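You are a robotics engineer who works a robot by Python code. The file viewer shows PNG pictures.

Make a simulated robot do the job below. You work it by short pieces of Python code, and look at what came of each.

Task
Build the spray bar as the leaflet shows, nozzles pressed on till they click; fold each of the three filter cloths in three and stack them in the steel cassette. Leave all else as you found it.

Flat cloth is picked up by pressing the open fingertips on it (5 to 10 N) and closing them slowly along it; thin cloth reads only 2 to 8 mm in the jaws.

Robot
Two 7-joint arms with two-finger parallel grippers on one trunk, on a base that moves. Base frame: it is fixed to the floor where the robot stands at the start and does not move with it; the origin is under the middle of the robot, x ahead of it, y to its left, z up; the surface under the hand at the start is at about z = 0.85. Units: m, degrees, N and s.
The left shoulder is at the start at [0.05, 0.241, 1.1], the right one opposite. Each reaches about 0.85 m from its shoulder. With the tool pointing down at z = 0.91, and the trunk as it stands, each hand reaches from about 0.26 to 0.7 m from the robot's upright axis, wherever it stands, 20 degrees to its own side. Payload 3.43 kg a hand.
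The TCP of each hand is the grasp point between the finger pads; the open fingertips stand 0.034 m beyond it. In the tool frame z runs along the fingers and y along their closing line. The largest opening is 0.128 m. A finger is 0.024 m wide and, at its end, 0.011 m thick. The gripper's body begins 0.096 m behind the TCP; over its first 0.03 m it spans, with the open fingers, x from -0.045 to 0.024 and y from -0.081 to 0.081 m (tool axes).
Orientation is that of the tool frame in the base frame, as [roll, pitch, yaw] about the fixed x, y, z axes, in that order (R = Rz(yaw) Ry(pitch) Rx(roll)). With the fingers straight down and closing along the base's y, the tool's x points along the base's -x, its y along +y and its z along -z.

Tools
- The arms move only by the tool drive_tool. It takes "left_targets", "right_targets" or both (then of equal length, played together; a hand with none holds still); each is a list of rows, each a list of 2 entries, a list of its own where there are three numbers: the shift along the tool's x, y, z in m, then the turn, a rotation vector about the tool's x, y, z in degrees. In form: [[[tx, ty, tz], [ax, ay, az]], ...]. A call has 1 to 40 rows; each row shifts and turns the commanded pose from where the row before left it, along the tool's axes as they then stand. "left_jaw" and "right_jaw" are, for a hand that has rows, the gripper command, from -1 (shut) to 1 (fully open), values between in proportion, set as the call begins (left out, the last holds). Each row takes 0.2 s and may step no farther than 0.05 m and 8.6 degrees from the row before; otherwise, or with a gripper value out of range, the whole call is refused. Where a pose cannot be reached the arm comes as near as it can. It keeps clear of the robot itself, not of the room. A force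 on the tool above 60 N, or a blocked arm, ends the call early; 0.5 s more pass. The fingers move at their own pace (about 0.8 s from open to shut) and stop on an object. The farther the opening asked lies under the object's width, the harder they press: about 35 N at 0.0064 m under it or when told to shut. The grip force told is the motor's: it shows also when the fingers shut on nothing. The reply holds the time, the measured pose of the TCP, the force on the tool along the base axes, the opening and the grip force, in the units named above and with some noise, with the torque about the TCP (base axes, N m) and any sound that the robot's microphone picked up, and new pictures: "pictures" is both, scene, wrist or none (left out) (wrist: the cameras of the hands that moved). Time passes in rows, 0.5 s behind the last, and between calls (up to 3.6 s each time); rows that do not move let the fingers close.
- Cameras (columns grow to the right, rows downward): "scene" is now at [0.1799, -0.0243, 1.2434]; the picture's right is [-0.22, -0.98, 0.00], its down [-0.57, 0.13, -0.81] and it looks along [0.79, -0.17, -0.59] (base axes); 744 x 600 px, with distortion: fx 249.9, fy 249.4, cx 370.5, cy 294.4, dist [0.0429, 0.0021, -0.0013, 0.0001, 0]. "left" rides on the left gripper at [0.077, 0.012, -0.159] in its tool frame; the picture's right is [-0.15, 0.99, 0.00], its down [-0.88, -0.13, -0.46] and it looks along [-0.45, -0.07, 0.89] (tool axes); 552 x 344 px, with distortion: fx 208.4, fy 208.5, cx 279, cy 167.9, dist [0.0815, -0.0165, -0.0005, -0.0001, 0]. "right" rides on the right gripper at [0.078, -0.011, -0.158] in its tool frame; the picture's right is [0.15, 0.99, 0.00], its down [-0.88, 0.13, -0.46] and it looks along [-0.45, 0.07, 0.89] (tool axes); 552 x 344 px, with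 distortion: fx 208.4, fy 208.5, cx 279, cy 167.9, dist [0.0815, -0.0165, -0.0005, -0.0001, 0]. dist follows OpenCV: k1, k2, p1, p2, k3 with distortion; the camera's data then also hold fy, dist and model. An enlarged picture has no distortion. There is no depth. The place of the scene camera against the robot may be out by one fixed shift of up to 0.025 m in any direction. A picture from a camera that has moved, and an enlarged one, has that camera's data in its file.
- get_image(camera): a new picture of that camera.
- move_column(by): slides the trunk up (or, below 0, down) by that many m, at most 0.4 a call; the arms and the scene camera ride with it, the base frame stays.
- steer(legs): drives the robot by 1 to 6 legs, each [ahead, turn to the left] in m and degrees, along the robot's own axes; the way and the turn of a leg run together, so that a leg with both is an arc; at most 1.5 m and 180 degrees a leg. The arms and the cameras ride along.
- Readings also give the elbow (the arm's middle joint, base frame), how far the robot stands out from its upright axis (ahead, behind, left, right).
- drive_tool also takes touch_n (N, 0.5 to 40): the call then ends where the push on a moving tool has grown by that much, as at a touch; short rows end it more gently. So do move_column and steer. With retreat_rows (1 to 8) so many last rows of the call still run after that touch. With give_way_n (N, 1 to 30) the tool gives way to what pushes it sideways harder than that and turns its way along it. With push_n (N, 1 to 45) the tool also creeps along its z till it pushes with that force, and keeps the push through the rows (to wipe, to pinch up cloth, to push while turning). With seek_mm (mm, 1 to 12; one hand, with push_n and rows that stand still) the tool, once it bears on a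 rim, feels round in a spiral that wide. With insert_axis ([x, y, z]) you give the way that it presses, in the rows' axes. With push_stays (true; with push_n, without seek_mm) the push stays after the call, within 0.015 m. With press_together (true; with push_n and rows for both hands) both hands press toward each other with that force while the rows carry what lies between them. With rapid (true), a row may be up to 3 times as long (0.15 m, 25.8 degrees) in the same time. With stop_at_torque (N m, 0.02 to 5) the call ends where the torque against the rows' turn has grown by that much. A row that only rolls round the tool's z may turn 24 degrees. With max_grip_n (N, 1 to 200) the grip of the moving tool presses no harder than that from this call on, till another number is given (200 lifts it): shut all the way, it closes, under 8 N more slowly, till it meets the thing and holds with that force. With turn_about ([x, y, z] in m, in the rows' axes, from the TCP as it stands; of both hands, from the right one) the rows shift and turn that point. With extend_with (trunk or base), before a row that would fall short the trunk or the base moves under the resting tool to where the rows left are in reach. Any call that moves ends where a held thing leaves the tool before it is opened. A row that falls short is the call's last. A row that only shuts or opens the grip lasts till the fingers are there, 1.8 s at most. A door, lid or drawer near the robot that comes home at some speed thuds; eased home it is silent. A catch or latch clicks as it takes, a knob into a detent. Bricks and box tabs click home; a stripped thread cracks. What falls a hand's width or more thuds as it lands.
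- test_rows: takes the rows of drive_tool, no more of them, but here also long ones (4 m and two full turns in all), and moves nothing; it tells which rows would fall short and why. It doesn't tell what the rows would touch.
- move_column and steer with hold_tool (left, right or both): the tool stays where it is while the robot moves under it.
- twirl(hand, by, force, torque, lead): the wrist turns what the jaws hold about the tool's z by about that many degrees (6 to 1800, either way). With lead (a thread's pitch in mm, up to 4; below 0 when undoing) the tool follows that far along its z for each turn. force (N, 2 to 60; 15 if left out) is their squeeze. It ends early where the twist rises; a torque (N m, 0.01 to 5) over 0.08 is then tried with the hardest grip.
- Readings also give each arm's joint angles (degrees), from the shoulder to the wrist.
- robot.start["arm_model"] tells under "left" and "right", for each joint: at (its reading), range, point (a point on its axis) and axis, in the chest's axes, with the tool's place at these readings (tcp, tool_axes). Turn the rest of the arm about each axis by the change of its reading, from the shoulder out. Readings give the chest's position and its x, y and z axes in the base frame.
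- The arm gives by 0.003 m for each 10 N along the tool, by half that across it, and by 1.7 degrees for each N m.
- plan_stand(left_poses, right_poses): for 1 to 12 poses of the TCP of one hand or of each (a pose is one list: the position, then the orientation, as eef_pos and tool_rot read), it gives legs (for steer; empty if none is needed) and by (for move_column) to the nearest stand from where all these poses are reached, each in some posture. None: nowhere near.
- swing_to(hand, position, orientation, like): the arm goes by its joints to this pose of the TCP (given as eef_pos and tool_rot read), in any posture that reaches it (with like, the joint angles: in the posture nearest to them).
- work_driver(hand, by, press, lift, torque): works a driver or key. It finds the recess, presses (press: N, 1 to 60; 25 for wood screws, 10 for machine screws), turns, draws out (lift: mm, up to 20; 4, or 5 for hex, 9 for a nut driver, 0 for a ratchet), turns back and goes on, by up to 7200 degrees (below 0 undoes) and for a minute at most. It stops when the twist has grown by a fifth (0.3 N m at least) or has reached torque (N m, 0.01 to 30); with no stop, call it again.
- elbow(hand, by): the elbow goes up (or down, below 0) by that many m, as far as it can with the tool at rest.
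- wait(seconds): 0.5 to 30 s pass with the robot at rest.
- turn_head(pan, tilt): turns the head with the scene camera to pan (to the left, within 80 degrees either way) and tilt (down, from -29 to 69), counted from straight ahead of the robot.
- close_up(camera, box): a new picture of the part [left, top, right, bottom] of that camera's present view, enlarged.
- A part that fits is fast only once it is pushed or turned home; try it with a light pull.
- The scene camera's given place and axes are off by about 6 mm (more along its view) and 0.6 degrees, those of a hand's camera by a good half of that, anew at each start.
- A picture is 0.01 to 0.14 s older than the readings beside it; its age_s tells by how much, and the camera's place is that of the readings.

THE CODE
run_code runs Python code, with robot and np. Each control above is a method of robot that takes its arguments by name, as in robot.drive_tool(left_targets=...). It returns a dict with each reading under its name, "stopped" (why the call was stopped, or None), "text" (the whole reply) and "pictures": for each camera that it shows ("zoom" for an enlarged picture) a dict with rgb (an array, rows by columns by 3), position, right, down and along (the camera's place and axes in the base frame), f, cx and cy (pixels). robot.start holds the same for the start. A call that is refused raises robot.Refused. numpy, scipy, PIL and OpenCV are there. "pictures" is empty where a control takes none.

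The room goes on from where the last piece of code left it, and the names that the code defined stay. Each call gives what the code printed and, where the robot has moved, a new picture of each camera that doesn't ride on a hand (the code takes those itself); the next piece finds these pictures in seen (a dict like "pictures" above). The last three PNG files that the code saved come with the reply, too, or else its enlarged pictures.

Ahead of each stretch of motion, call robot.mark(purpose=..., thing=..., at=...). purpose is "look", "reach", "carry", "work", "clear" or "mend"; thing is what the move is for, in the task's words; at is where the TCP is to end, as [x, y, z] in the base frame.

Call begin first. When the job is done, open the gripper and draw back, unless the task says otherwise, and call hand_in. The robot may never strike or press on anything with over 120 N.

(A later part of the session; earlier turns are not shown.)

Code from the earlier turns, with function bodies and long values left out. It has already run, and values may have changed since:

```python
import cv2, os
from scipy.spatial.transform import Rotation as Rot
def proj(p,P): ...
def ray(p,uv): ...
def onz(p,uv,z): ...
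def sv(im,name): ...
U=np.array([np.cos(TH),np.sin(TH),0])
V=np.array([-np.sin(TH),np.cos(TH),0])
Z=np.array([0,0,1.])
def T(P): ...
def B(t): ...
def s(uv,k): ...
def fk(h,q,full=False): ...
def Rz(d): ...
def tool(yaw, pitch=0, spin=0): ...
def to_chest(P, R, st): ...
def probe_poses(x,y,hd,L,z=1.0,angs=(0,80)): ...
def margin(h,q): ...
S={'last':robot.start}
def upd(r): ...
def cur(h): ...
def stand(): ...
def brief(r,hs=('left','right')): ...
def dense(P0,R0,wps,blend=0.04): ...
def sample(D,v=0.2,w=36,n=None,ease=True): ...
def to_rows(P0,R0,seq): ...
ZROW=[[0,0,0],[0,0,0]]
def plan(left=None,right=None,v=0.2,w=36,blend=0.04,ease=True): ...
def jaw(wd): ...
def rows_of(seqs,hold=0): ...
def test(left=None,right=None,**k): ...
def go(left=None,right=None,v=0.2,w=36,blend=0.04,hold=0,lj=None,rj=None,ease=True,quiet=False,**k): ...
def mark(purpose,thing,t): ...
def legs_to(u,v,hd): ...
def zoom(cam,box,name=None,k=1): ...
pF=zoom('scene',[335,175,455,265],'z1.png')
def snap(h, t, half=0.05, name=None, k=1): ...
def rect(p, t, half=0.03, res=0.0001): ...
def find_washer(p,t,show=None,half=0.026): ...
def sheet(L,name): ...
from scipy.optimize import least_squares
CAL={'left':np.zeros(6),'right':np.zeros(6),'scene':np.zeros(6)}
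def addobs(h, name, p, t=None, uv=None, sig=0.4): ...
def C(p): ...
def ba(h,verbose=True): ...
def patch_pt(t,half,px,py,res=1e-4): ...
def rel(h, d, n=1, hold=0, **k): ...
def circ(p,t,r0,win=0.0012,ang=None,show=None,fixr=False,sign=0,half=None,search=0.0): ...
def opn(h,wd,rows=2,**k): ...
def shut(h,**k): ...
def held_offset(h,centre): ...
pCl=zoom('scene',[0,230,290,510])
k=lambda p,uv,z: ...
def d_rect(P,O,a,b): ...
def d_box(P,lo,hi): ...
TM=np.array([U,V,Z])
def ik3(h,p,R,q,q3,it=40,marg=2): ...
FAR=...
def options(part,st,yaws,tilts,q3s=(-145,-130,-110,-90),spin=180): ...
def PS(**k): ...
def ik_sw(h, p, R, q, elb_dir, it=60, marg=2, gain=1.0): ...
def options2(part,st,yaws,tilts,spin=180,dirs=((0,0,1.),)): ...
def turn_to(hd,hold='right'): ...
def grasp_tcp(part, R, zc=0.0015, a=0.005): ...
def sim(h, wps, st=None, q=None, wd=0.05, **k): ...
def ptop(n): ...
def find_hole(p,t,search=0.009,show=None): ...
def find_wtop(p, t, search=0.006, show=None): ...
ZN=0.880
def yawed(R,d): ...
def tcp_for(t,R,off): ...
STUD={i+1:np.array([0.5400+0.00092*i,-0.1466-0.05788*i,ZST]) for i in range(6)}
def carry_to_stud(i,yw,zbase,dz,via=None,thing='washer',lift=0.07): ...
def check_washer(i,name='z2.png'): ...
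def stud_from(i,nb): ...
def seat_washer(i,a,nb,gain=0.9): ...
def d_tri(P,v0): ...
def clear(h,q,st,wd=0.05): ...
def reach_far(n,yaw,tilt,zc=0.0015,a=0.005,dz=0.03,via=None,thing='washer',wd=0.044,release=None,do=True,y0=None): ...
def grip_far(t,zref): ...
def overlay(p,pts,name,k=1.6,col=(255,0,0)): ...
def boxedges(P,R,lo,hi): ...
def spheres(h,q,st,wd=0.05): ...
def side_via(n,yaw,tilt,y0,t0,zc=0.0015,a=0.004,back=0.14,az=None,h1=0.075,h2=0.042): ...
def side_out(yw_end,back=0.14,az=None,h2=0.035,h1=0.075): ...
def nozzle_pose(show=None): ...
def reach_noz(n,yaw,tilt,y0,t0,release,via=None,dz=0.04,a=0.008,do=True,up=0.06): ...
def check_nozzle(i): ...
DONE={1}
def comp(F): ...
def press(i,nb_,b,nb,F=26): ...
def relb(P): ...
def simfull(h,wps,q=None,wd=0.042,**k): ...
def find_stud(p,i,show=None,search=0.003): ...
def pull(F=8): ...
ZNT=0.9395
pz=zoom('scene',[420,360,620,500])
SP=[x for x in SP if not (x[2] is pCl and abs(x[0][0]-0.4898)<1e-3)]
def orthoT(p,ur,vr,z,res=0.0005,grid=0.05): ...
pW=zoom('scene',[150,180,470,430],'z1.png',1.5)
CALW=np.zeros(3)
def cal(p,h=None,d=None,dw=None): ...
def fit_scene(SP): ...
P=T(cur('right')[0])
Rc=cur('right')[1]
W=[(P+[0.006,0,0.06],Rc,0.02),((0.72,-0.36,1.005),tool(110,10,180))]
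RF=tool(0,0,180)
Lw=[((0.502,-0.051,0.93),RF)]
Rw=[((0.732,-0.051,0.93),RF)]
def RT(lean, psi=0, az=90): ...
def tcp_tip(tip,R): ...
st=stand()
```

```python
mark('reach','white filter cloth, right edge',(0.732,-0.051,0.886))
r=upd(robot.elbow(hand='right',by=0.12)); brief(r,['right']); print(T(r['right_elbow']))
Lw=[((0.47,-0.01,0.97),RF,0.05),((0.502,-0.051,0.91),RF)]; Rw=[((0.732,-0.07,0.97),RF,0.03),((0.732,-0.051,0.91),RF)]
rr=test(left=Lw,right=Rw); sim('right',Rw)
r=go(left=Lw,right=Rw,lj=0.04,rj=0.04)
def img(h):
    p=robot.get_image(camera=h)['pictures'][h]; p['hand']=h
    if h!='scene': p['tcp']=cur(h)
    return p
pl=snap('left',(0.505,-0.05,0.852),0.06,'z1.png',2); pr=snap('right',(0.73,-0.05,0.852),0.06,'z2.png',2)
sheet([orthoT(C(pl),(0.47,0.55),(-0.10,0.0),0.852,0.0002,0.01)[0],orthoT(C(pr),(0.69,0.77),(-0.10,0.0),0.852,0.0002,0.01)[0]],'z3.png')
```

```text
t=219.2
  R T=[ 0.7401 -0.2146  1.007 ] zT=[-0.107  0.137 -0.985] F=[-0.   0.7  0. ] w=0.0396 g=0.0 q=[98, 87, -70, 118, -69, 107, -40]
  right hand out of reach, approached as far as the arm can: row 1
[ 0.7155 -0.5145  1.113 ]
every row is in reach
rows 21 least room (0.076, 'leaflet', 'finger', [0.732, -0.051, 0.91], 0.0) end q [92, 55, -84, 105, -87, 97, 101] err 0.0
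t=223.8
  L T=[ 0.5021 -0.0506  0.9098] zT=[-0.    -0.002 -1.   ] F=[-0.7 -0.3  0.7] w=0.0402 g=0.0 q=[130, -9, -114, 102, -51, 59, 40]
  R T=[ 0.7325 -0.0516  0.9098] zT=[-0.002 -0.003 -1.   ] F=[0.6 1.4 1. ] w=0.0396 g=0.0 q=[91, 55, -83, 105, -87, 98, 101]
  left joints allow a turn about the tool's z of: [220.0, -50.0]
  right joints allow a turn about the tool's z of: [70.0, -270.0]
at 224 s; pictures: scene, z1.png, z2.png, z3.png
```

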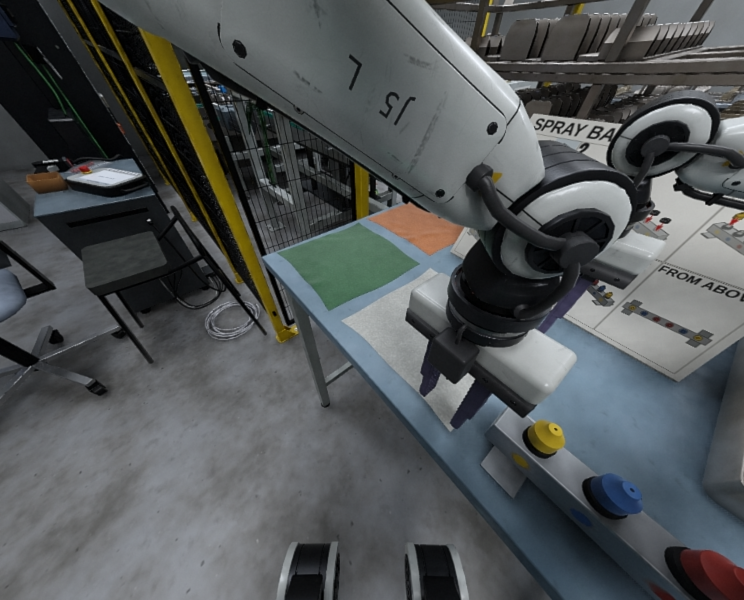

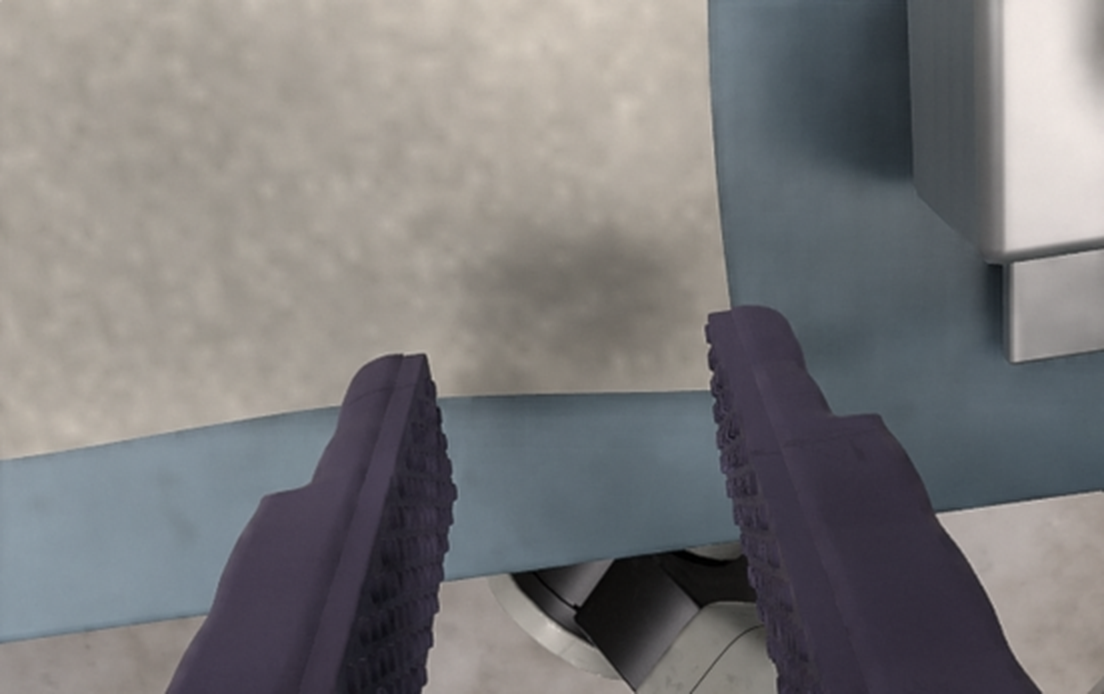

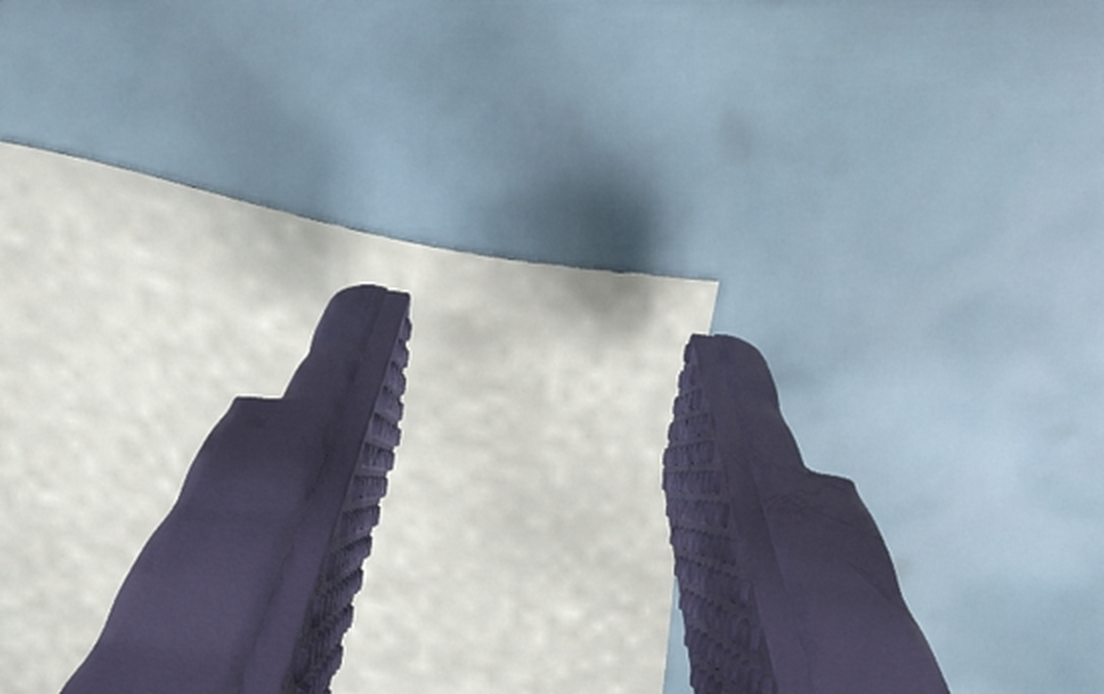

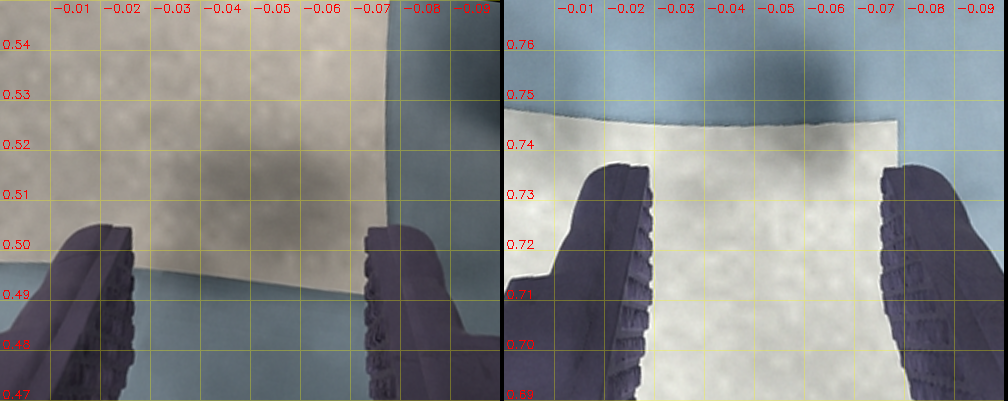

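```python
r=upd(robot.elbow(hand='right',by=0.12)); brief(r,['right']); print(T(r['right_elbow']))
r=go(left=[((0.505,-0.051,0.888),RF)],right=[((0.733,-0.052,0.888),RF)],v=0.08)
mark('work','pinch the white filter cloth',(0.733,-0.052,0.885))
r=upd(robot.drive_tool(left_targets=[ZROW]*4,right_targets=[ZROW]*4,push_n=7)); brief(r)
pl=snap('left',(0.505,-0.05,0.852),0.06,'z1.png',2); pr=snap('right',(0.73,-0.05,0.852),0.06,'z2.png',2)
```

```text
t=225.4
  R T=[ 0.7326 -0.0513  0.9099] zT=[-0.002 -0.002 -1.   ] F=[ 0.8  0.4 -0.5] w=0.0396 g=0.1 q=[128, 47, -131, 105, -68, 73, 96]
[ 0.7431 -0.3406  1.226 ]
t=226.3
  L T=[ 0.5053 -0.0508  0.8883] zT=[ 0.002 -0.002 -1.   ] F=[-0.3 -0.1  1.4] w=0.0402 g=0.0 q=[128, -10, -116, 101, -52, 56, 41]
  R T=[ 0.7329 -0.052   0.8877] zT=[-0.002 -0.002 -1.   ] F=[-0.2  0.3  0.7] w=0.0396 g=0.0 q=[121, 49, -127, 106, -73, 74, 98]
  left joints allow a turn about the tool's z of: [220.0, -20.0]
  right joints allow a turn about the tool's z of: [80.0, -270.0]
t=227.4
  L T=[ 0.505  -0.0508  0.8856] zT=[ 0.003 -0.    -1.   ] F=[ 0.5 -0.2  7.2] w=0.0402 g=0.4 q=[128, -11, -116, 102, -53, 56, 41]
  R T=[ 0.7329 -0.0517  0.8852] zT=[ 0.002 -0.    -1.   ] F=[ 0.  -1.4  6.6] w=0.0396 g=0.1 q=[121, 49, -127, 106, -74, 73, 98]
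  left joints allow a turn about the tool's z of: [220.0, -20.0]
  right joints allow a turn about the tool's z of: [80.0, -270.0]
at 227 s; pictures: scene, z1.png, z2.png
```

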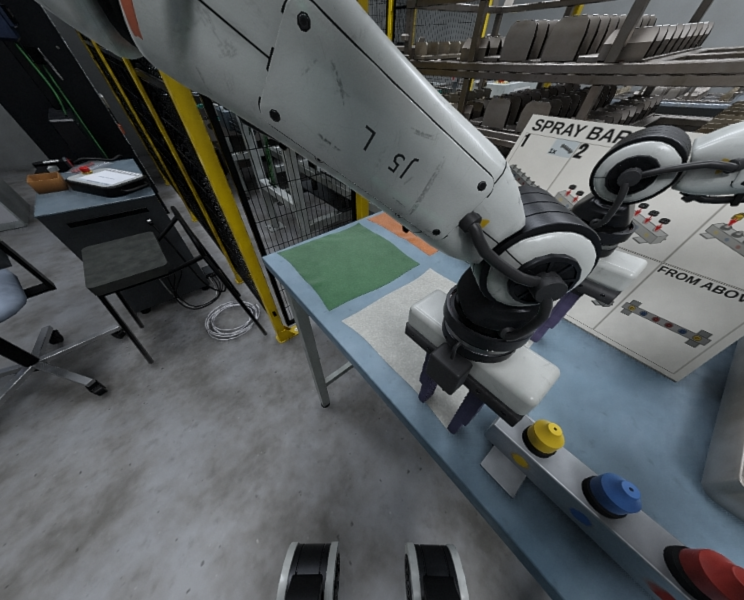

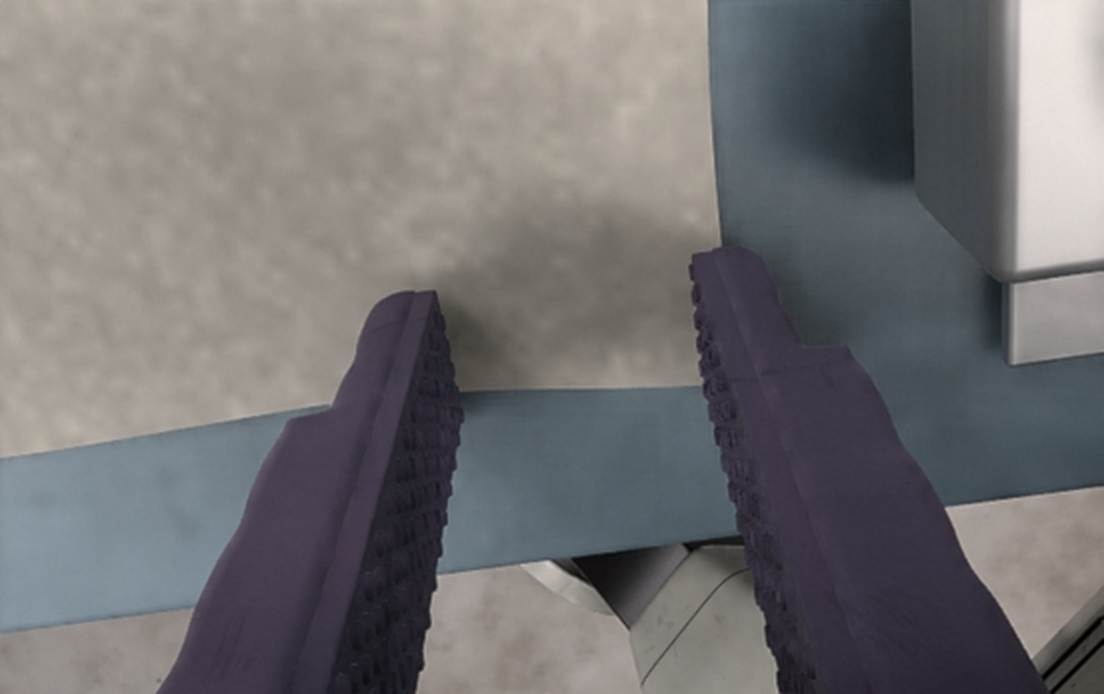

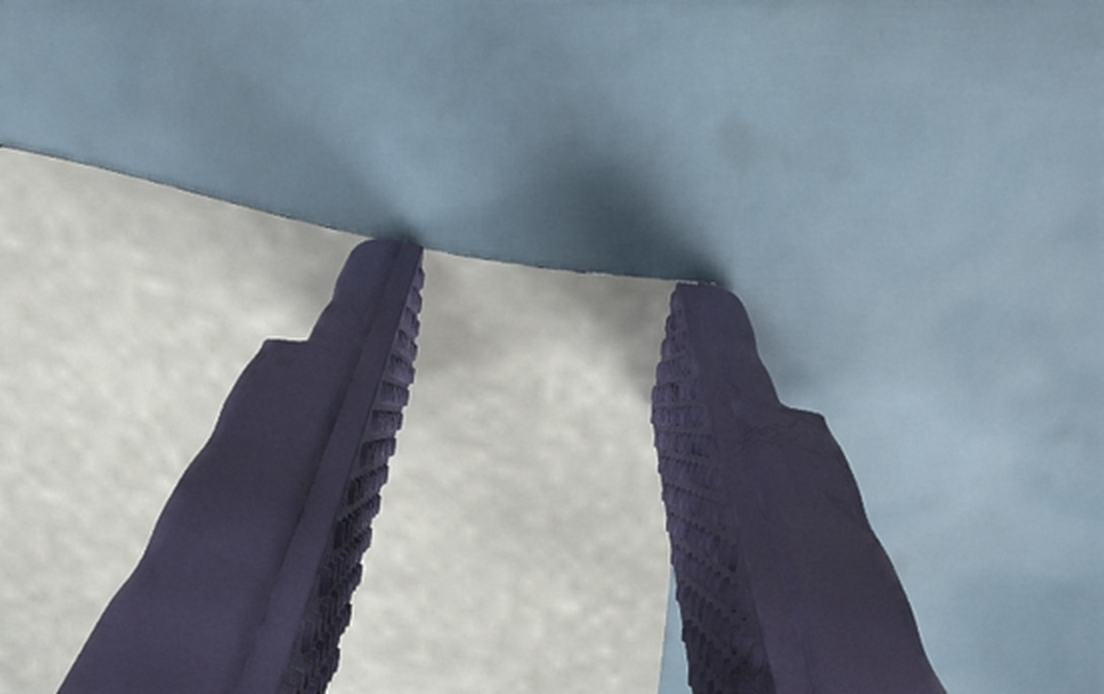

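```python
r=upd(robot.drive_tool(left_targets=[ZROW]*7,right_targets=[ZROW]*7,left_jaw=-1,right_jaw=-1,push_n=7,max_grip_n=20)); brief(r)
pl=snap('left',(0.505,-0.05,0.852),0.06,'z1.png',2); pr=snap('right',(0.73,-0.05,0.852),0.06,'z2.png',2)
sheet([img('left')['rgb'],img('right')['rgb']],'z3.png')
```

```text
t=230.9
  L T=[ 0.5052 -0.0516  0.8856] zT=[ 0.002  0.002 -1.   ] F=[-0.7  0.3  6.5] w=0.0021 g=21.0 q=[128, -11, -116, 101, -53, 56, 42]
  R T=[ 0.7328 -0.0515  0.8852] zT=[ 0.003  0.005 -1.   ] F=[-0.4 -0.5  6.7] w=0.0021 g=22.5 q=[121, 50, -127, 106, -74, 73, 98]
  left joints allow a turn about the tool's z of: [220.0, -20.0]
  right joints allow a turn about the tool's z of: [80.0, -270.0]
at 231 s; pictures: scene, z1.png, z2.png, z3.png
```

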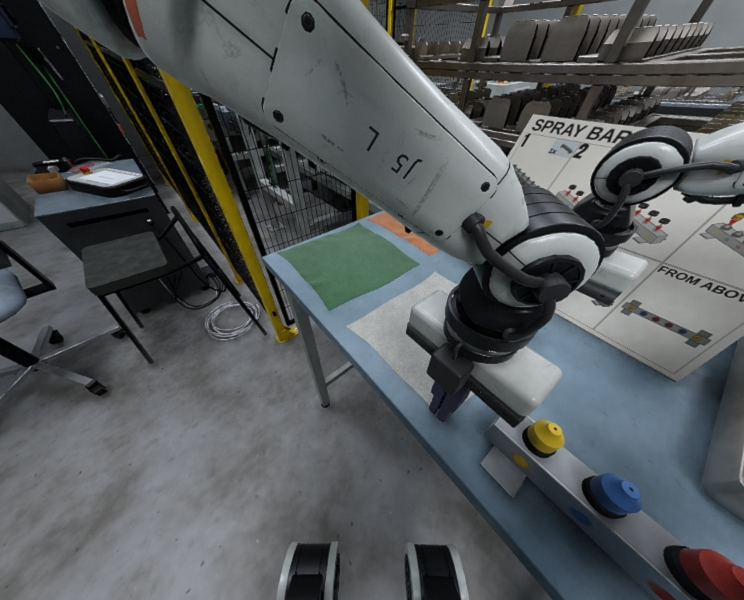

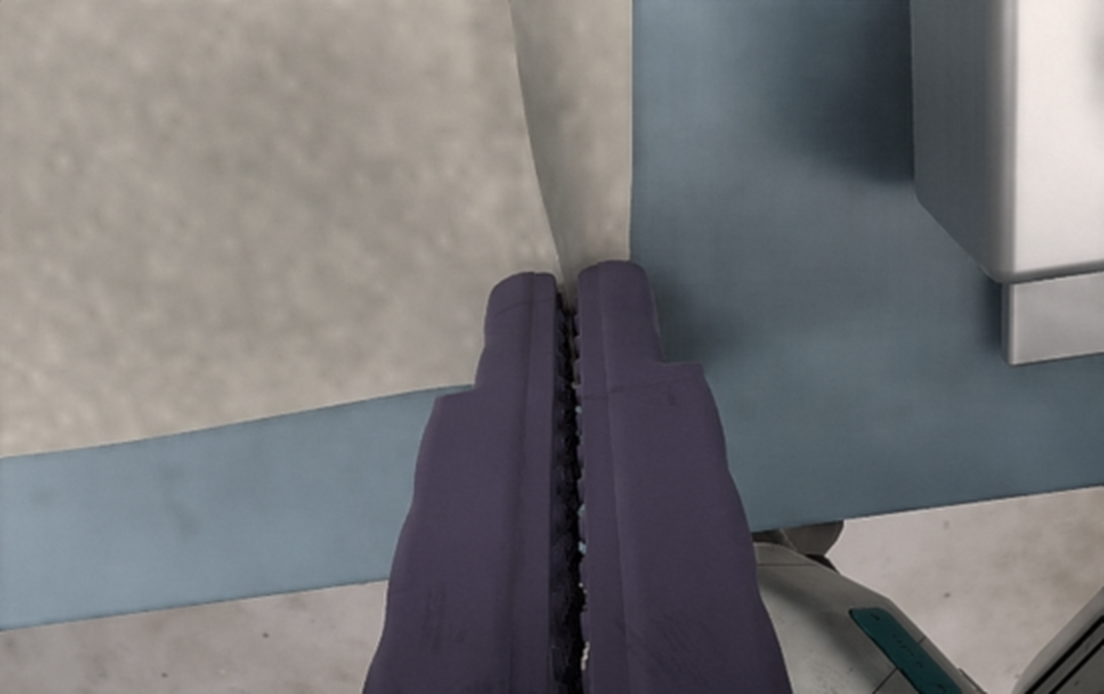

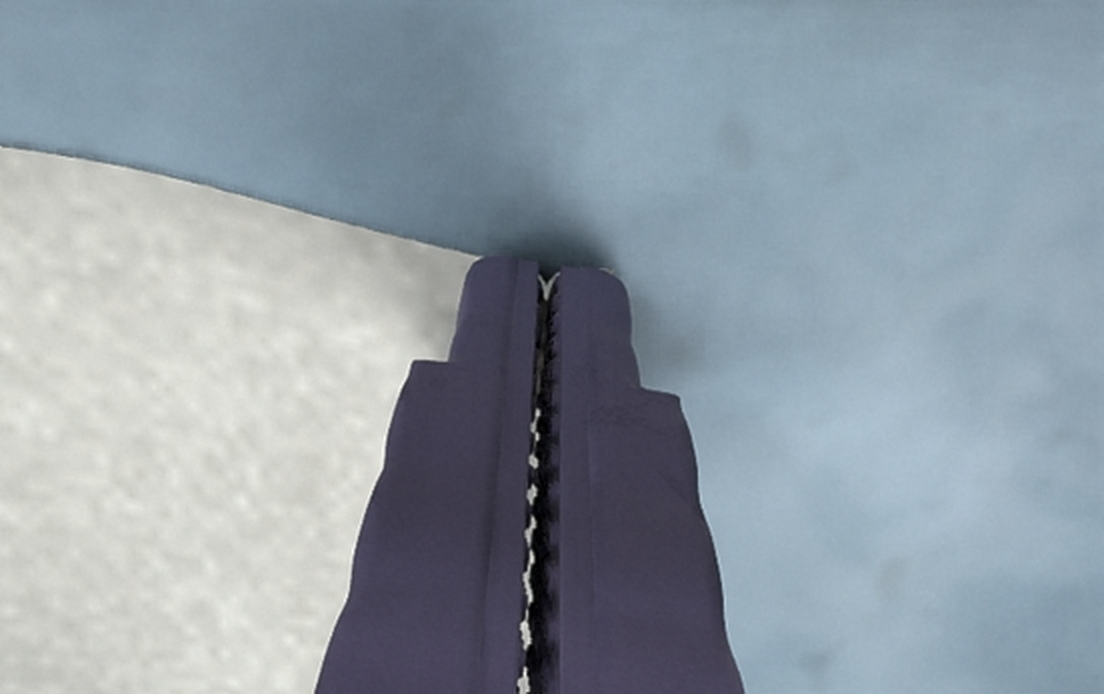

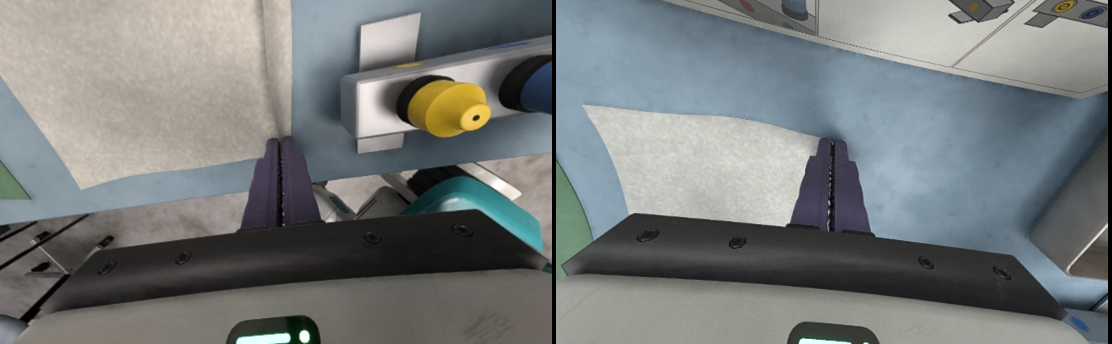

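```python
pl=img('left'); pr=img('right')
sheet([orthoT(C(pl),(0.46,0.66),(-0.10,0.19),0.852,0.0005,0.02)[0],orthoT(C(pr),(0.60,0.80),(-0.10,0.19),0.852,0.0005,0.02)[0]],'z1.png')
print(T(onz(C(pl),(81,189),0.852)),T(onz(C(pr),(583-556,105),0.852)))
```

```text
[0.4893 0.1531 0.852 ] [0.7417 0.1554 0.852 ]
at 231 s; pictures: z1.png
```

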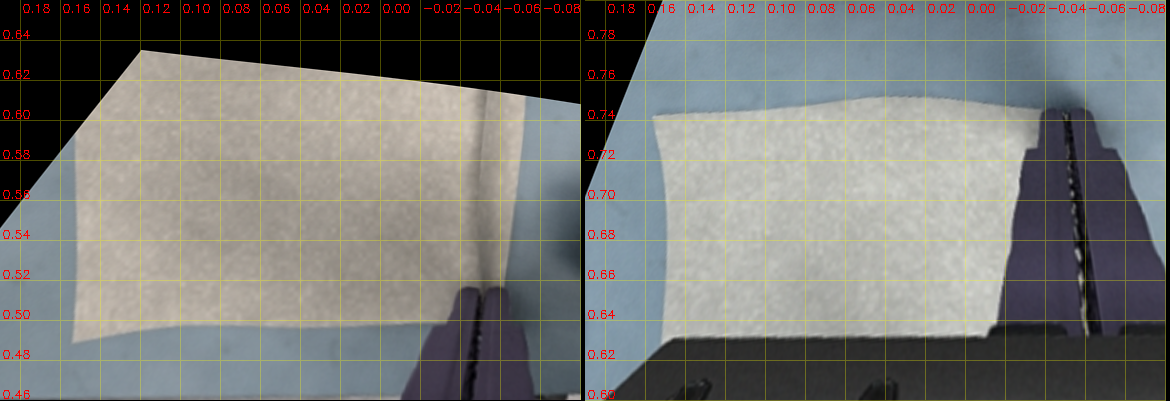

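```python
def arc(h,v_end,peak,z_end,lean,psi=0,n=10):
    P,R=cur(h); tip0=T(P+0.034*R[:,2]); out=[]
    for f in np.linspace(0,1,n+1)[1:]:
        th=np.pi*f; v=tip0[1]+(v_end-tip0[1])*(1-np.cos(th))/2; z=tip0[2]+(z_end-tip0[2])*f+peak*np.sin(th)
        Rf=RT(lean*f,psi); out.append((B(tcp_tip((tip0[0],v,z),Rf)),Rf))
    return out
def run_seqs(seqs,hold=0,do=True,**k):
    a=rows_of(seqs,hold); rr=robot.test_rows(**a)
    if 'every row' not in rr['text'] or not do: print(rr['text']); return None
    r=upd(robot.drive_tool(**a,**k)); brief(r,list(seqs)); return r
mark('work','fold the white filter cloth, first third',(0.733,0.042,0.893))
seqs={h:arc(h,0.027,0.036,0.862,-25) for h in ('left','right')}
r=run_seqs(seqs)
def views(ur=(0.46,0.79),vr=(-0.10,0.19),z=0.853,name='z3.png',res=0.0005):
    ps=[img('left'),img('right')]; sheet([orthoT(C(p),ur,vr,z,res,0.02)[0] for p in ps],name); return ps
pl=snap('left',(0.53,0.0,0.855),0.08,'z1.png',2); pr=snap('right',(0.72,0.0,0.855),0.08,'z2.png',2); views();
```

```text
t=233.3
  L T=[0.505  0.0418 0.8899] zT=[-0.006 -0.418 -0.908] F=[ 0.2 -0.9  1.2] w=0.0021 g=21.8 q=[109, 14, -114, 92, -45, 64, 11]
  R T=[0.7332 0.0406 0.8894] zT=[-0.    -0.427 -0.904] F=[0.9 0.1 0.6] w=0.0021 g=23.0 q=[105, 14, -122, 57, -64, 101, 85]
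  left joints allow a turn about the tool's z of: [190.0, -190.0]
  right joints allow a turn about the tool's z of: [90.0, -260.0]
at 233 s; pictures: scene, z1.png, z2.png, z3.png
```

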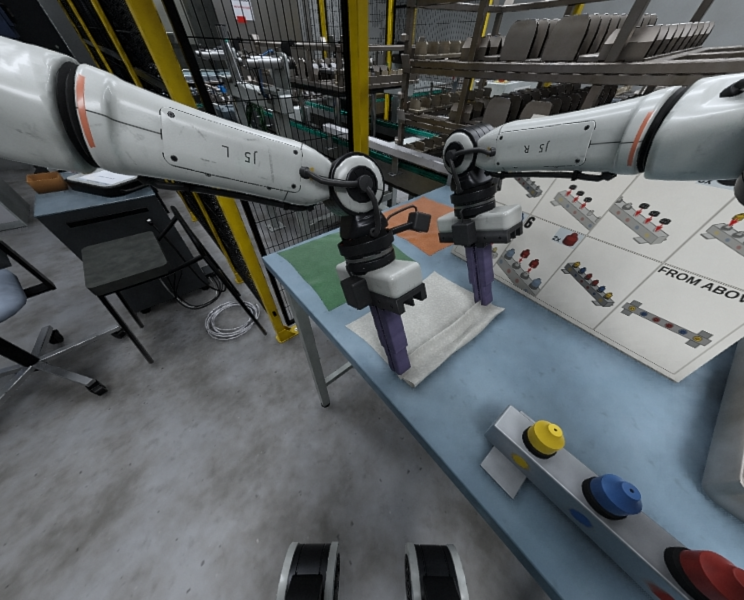

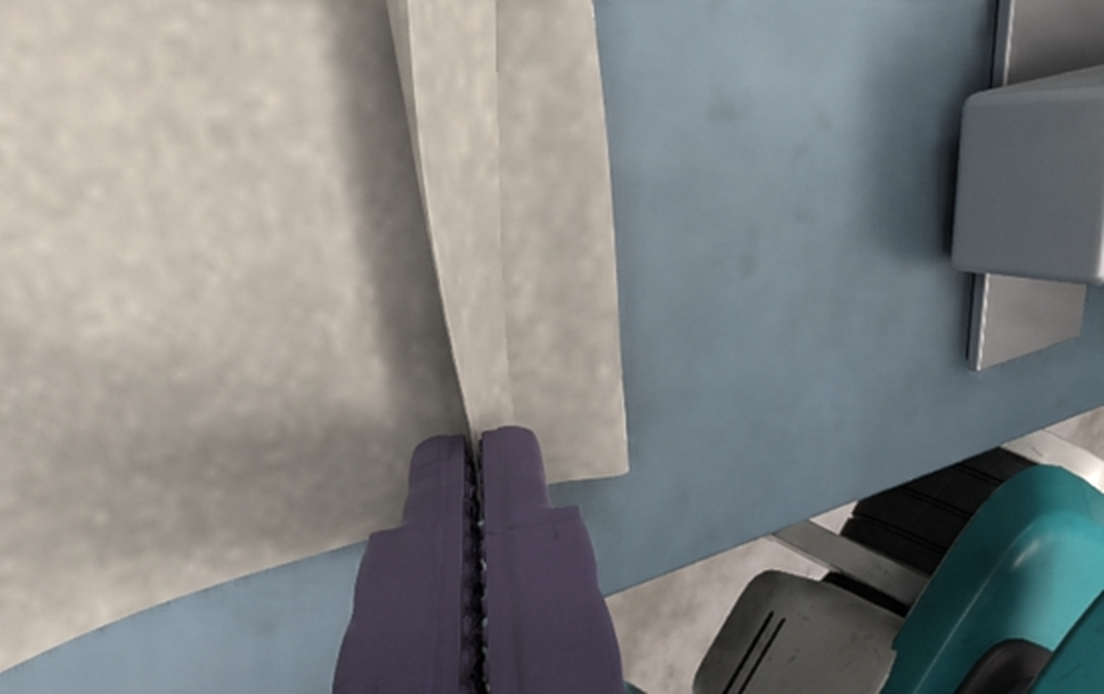

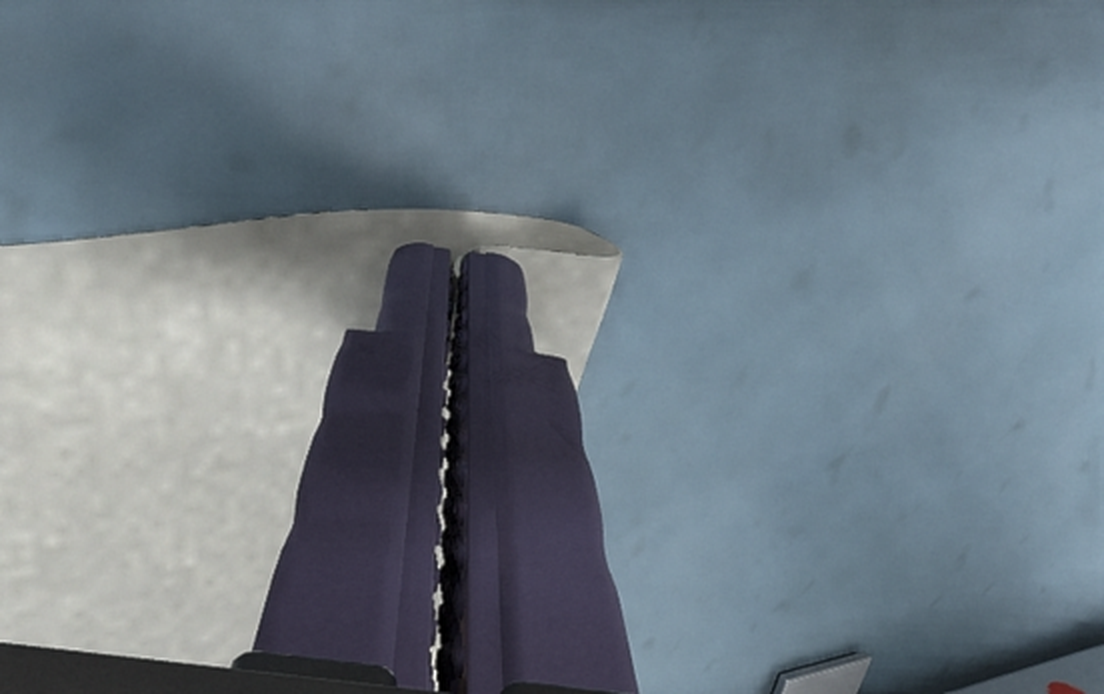

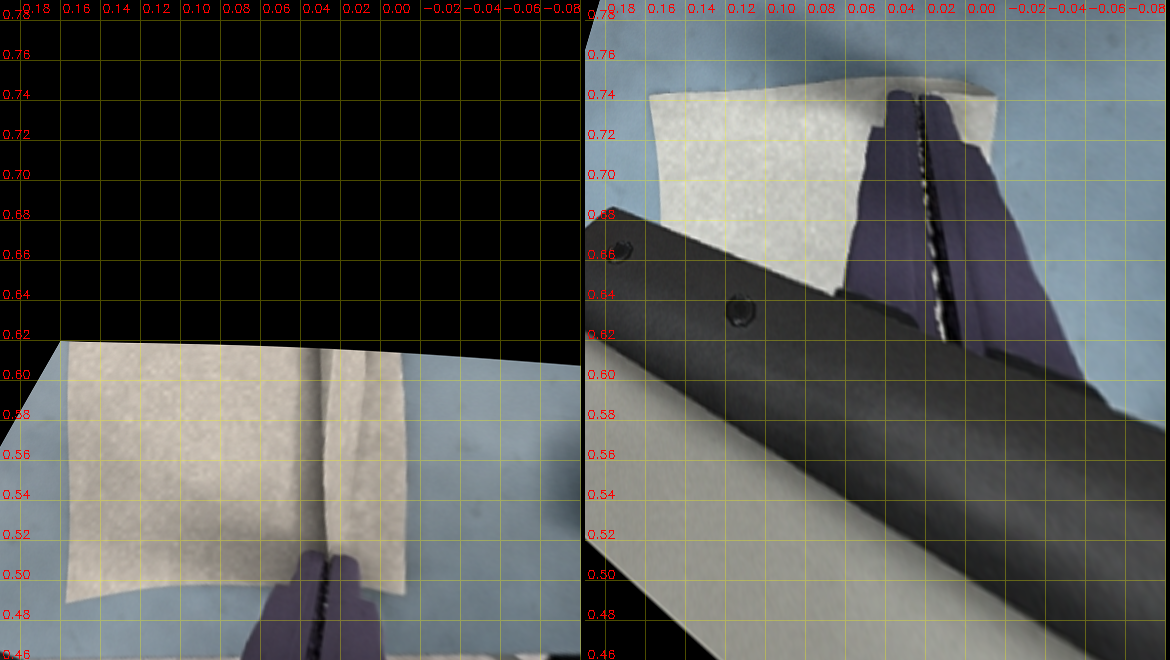

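```python
zoom('scene',[340,260,530,410],'z1.png',1.5)
PL=T(cur('left')[0]); PR=T(cur('right')[0])
mark('clear','white filter cloth',PR+[0,0.02,0.04])
r=upd(robot.drive_tool(left_targets=[ZROW]*2,right_targets=[ZROW]*2,left_jaw=jaw(0.04),right_jaw=jaw(0.04))); brief(r)
zoom('scene',[340,260,530,410],'z2.png',1.5)
pl=snap('left',(0.53,0.03,0.855),0.07); pr=snap('right',(0.72,0.03,0.855),0.07); sheet([pl['rgb'],pr['rgb']],'z3.png')
```

```text
t=234.4
  L T=[0.5054 0.0399 0.8951] zT=[ 0.002 -0.418 -0.909] F=[-0.7 -2.  11.8] w=0.0390 g=0.0 q=[110, 14, -114, 92, -45, 64, 11]
  R T=[0.7328 0.0406 0.895 ] zT=[ 0.005 -0.423 -0.906] F=[ 1.9 -1.5 11.2] w=0.0390 g=0.1 q=[105, 14, -122, 57, -64, 101, 85]
  left joints allow a turn about the tool's z of: [190.0, -190.0]
  right joints allow a turn about the tool's z of: [90.0, -260.0]
at 234 s; pictures: scene, z1.png, z2.png, z3.png
```

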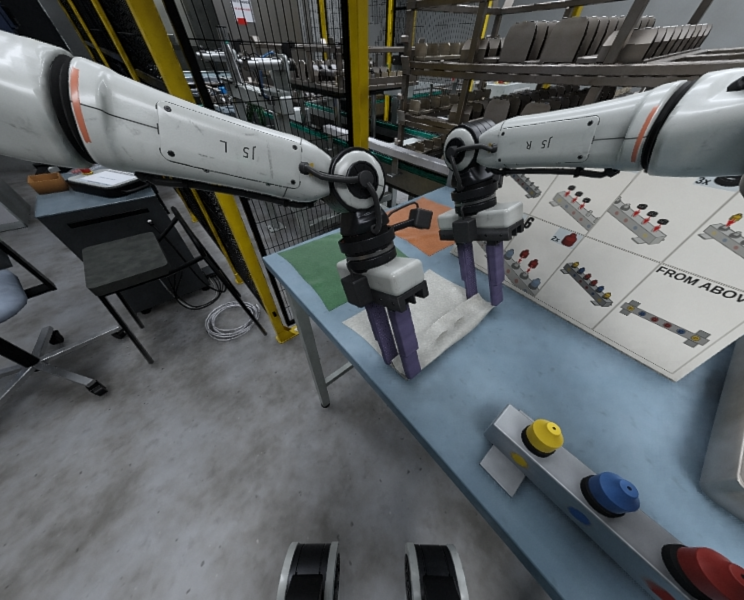

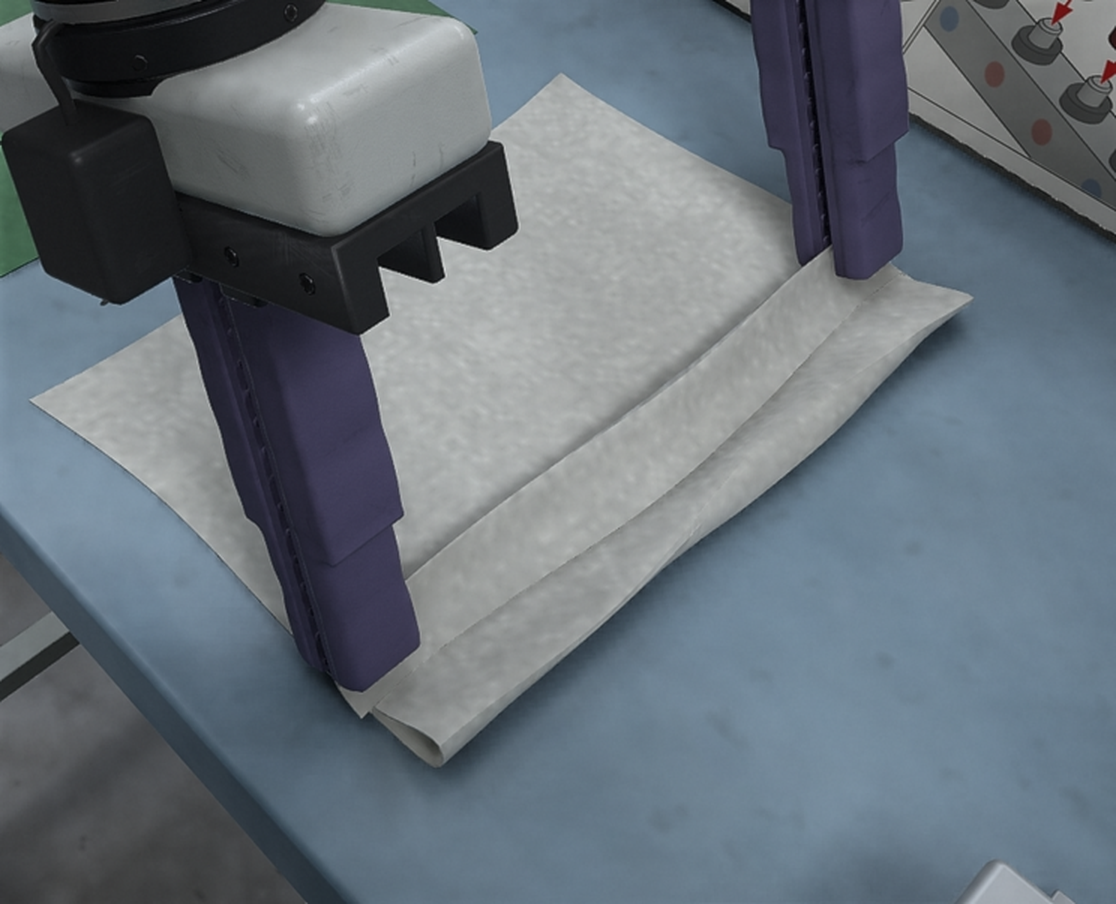

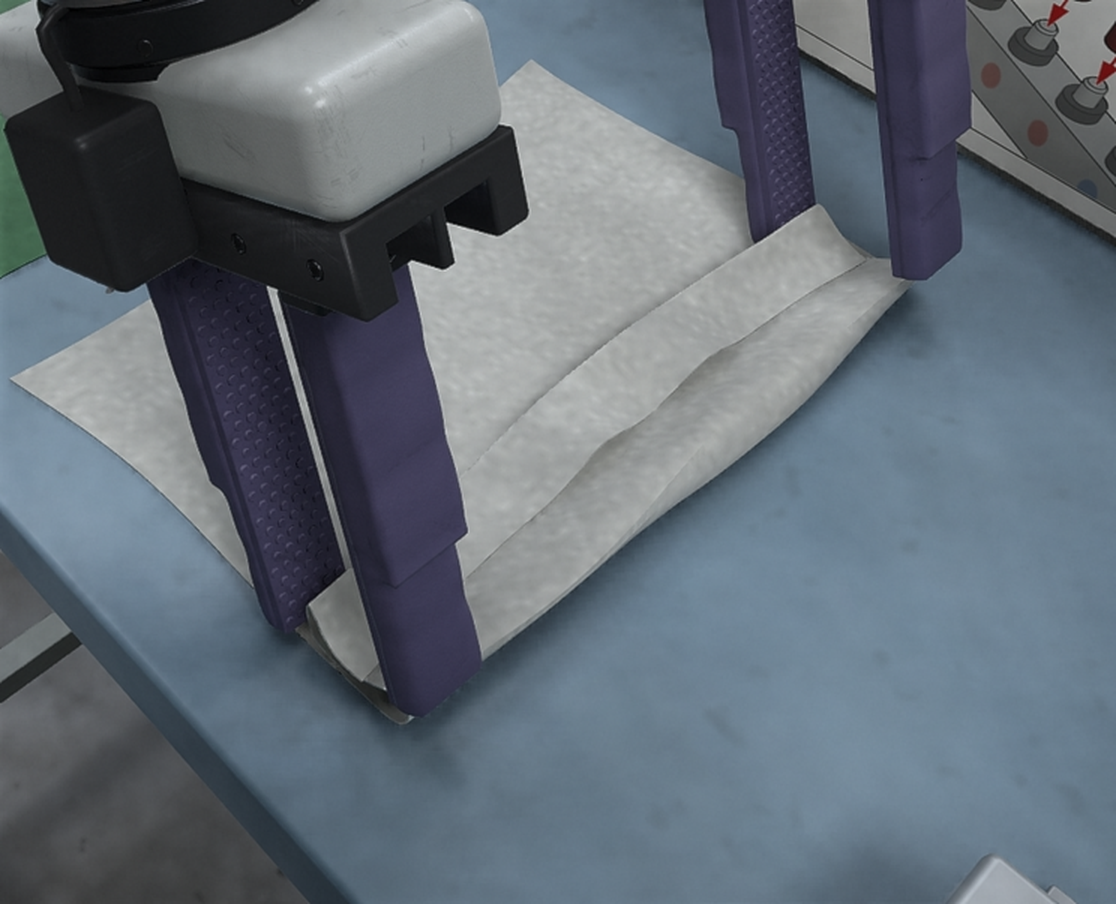

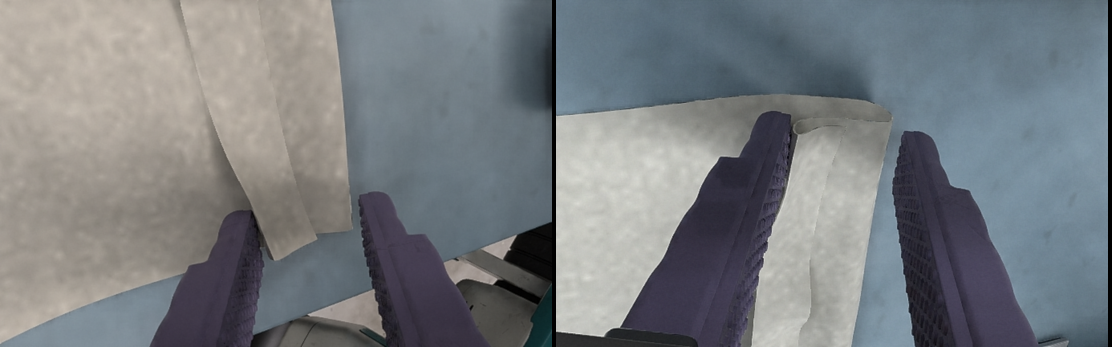

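```python
mark('mend','hem of the white filter cloth',PR+[-0.015,-0.02,0.025])
RLn=RT(-25)
r=go(left=[(PL+[0,0.006,0.024],RLn,0.008),(PL+[0.02,-0.018,0.028],RLn)],right=[(PR+[0,0.006,0.024],RLn,0.008),(PR+[-0.018,-0.018,0.028],RLn)],v=0.08)
pz=zoom('scene',[340,260,530,410],'z1.png',1.5)
pl=snap('left',(0.55,0.03,0.855),0.07); pr=snap('right',(0.72,0.03,0.855),0.07); sheet([pl['rgb'],pr['rgb']],'z2.png')
sheet([orthoT(C(p),(0.46,0.79),(-0.05,0.19),0.855,0.0005,0.02)[0] for p in (pz,img('left'))],'z3.png')
```

```text
t=235.9
  L T=[0.5252 0.0262 0.9125] zT=[-0.004 -0.427 -0.904] F=[ 0.6 -0.1  0.9] w=0.0399 g=0.0 q=[110, 10, -111, 88, -43, 67, 13]
  R T=[0.715  0.0231 0.9118] zT=[-0.005 -0.429 -0.903] F=[ 1.  -0.  -0.4] w=0.0399 g=0.1 q=[109, 17, -121, 66, -62, 101, 91]
  left joints allow a turn about the tool's z of: [200.0, -190.0]
  right joints allow a turn about the tool's z of: [90.0, -260.0]
at 236 s; pictures: scene, z1.png, z2.png, z3.png
```

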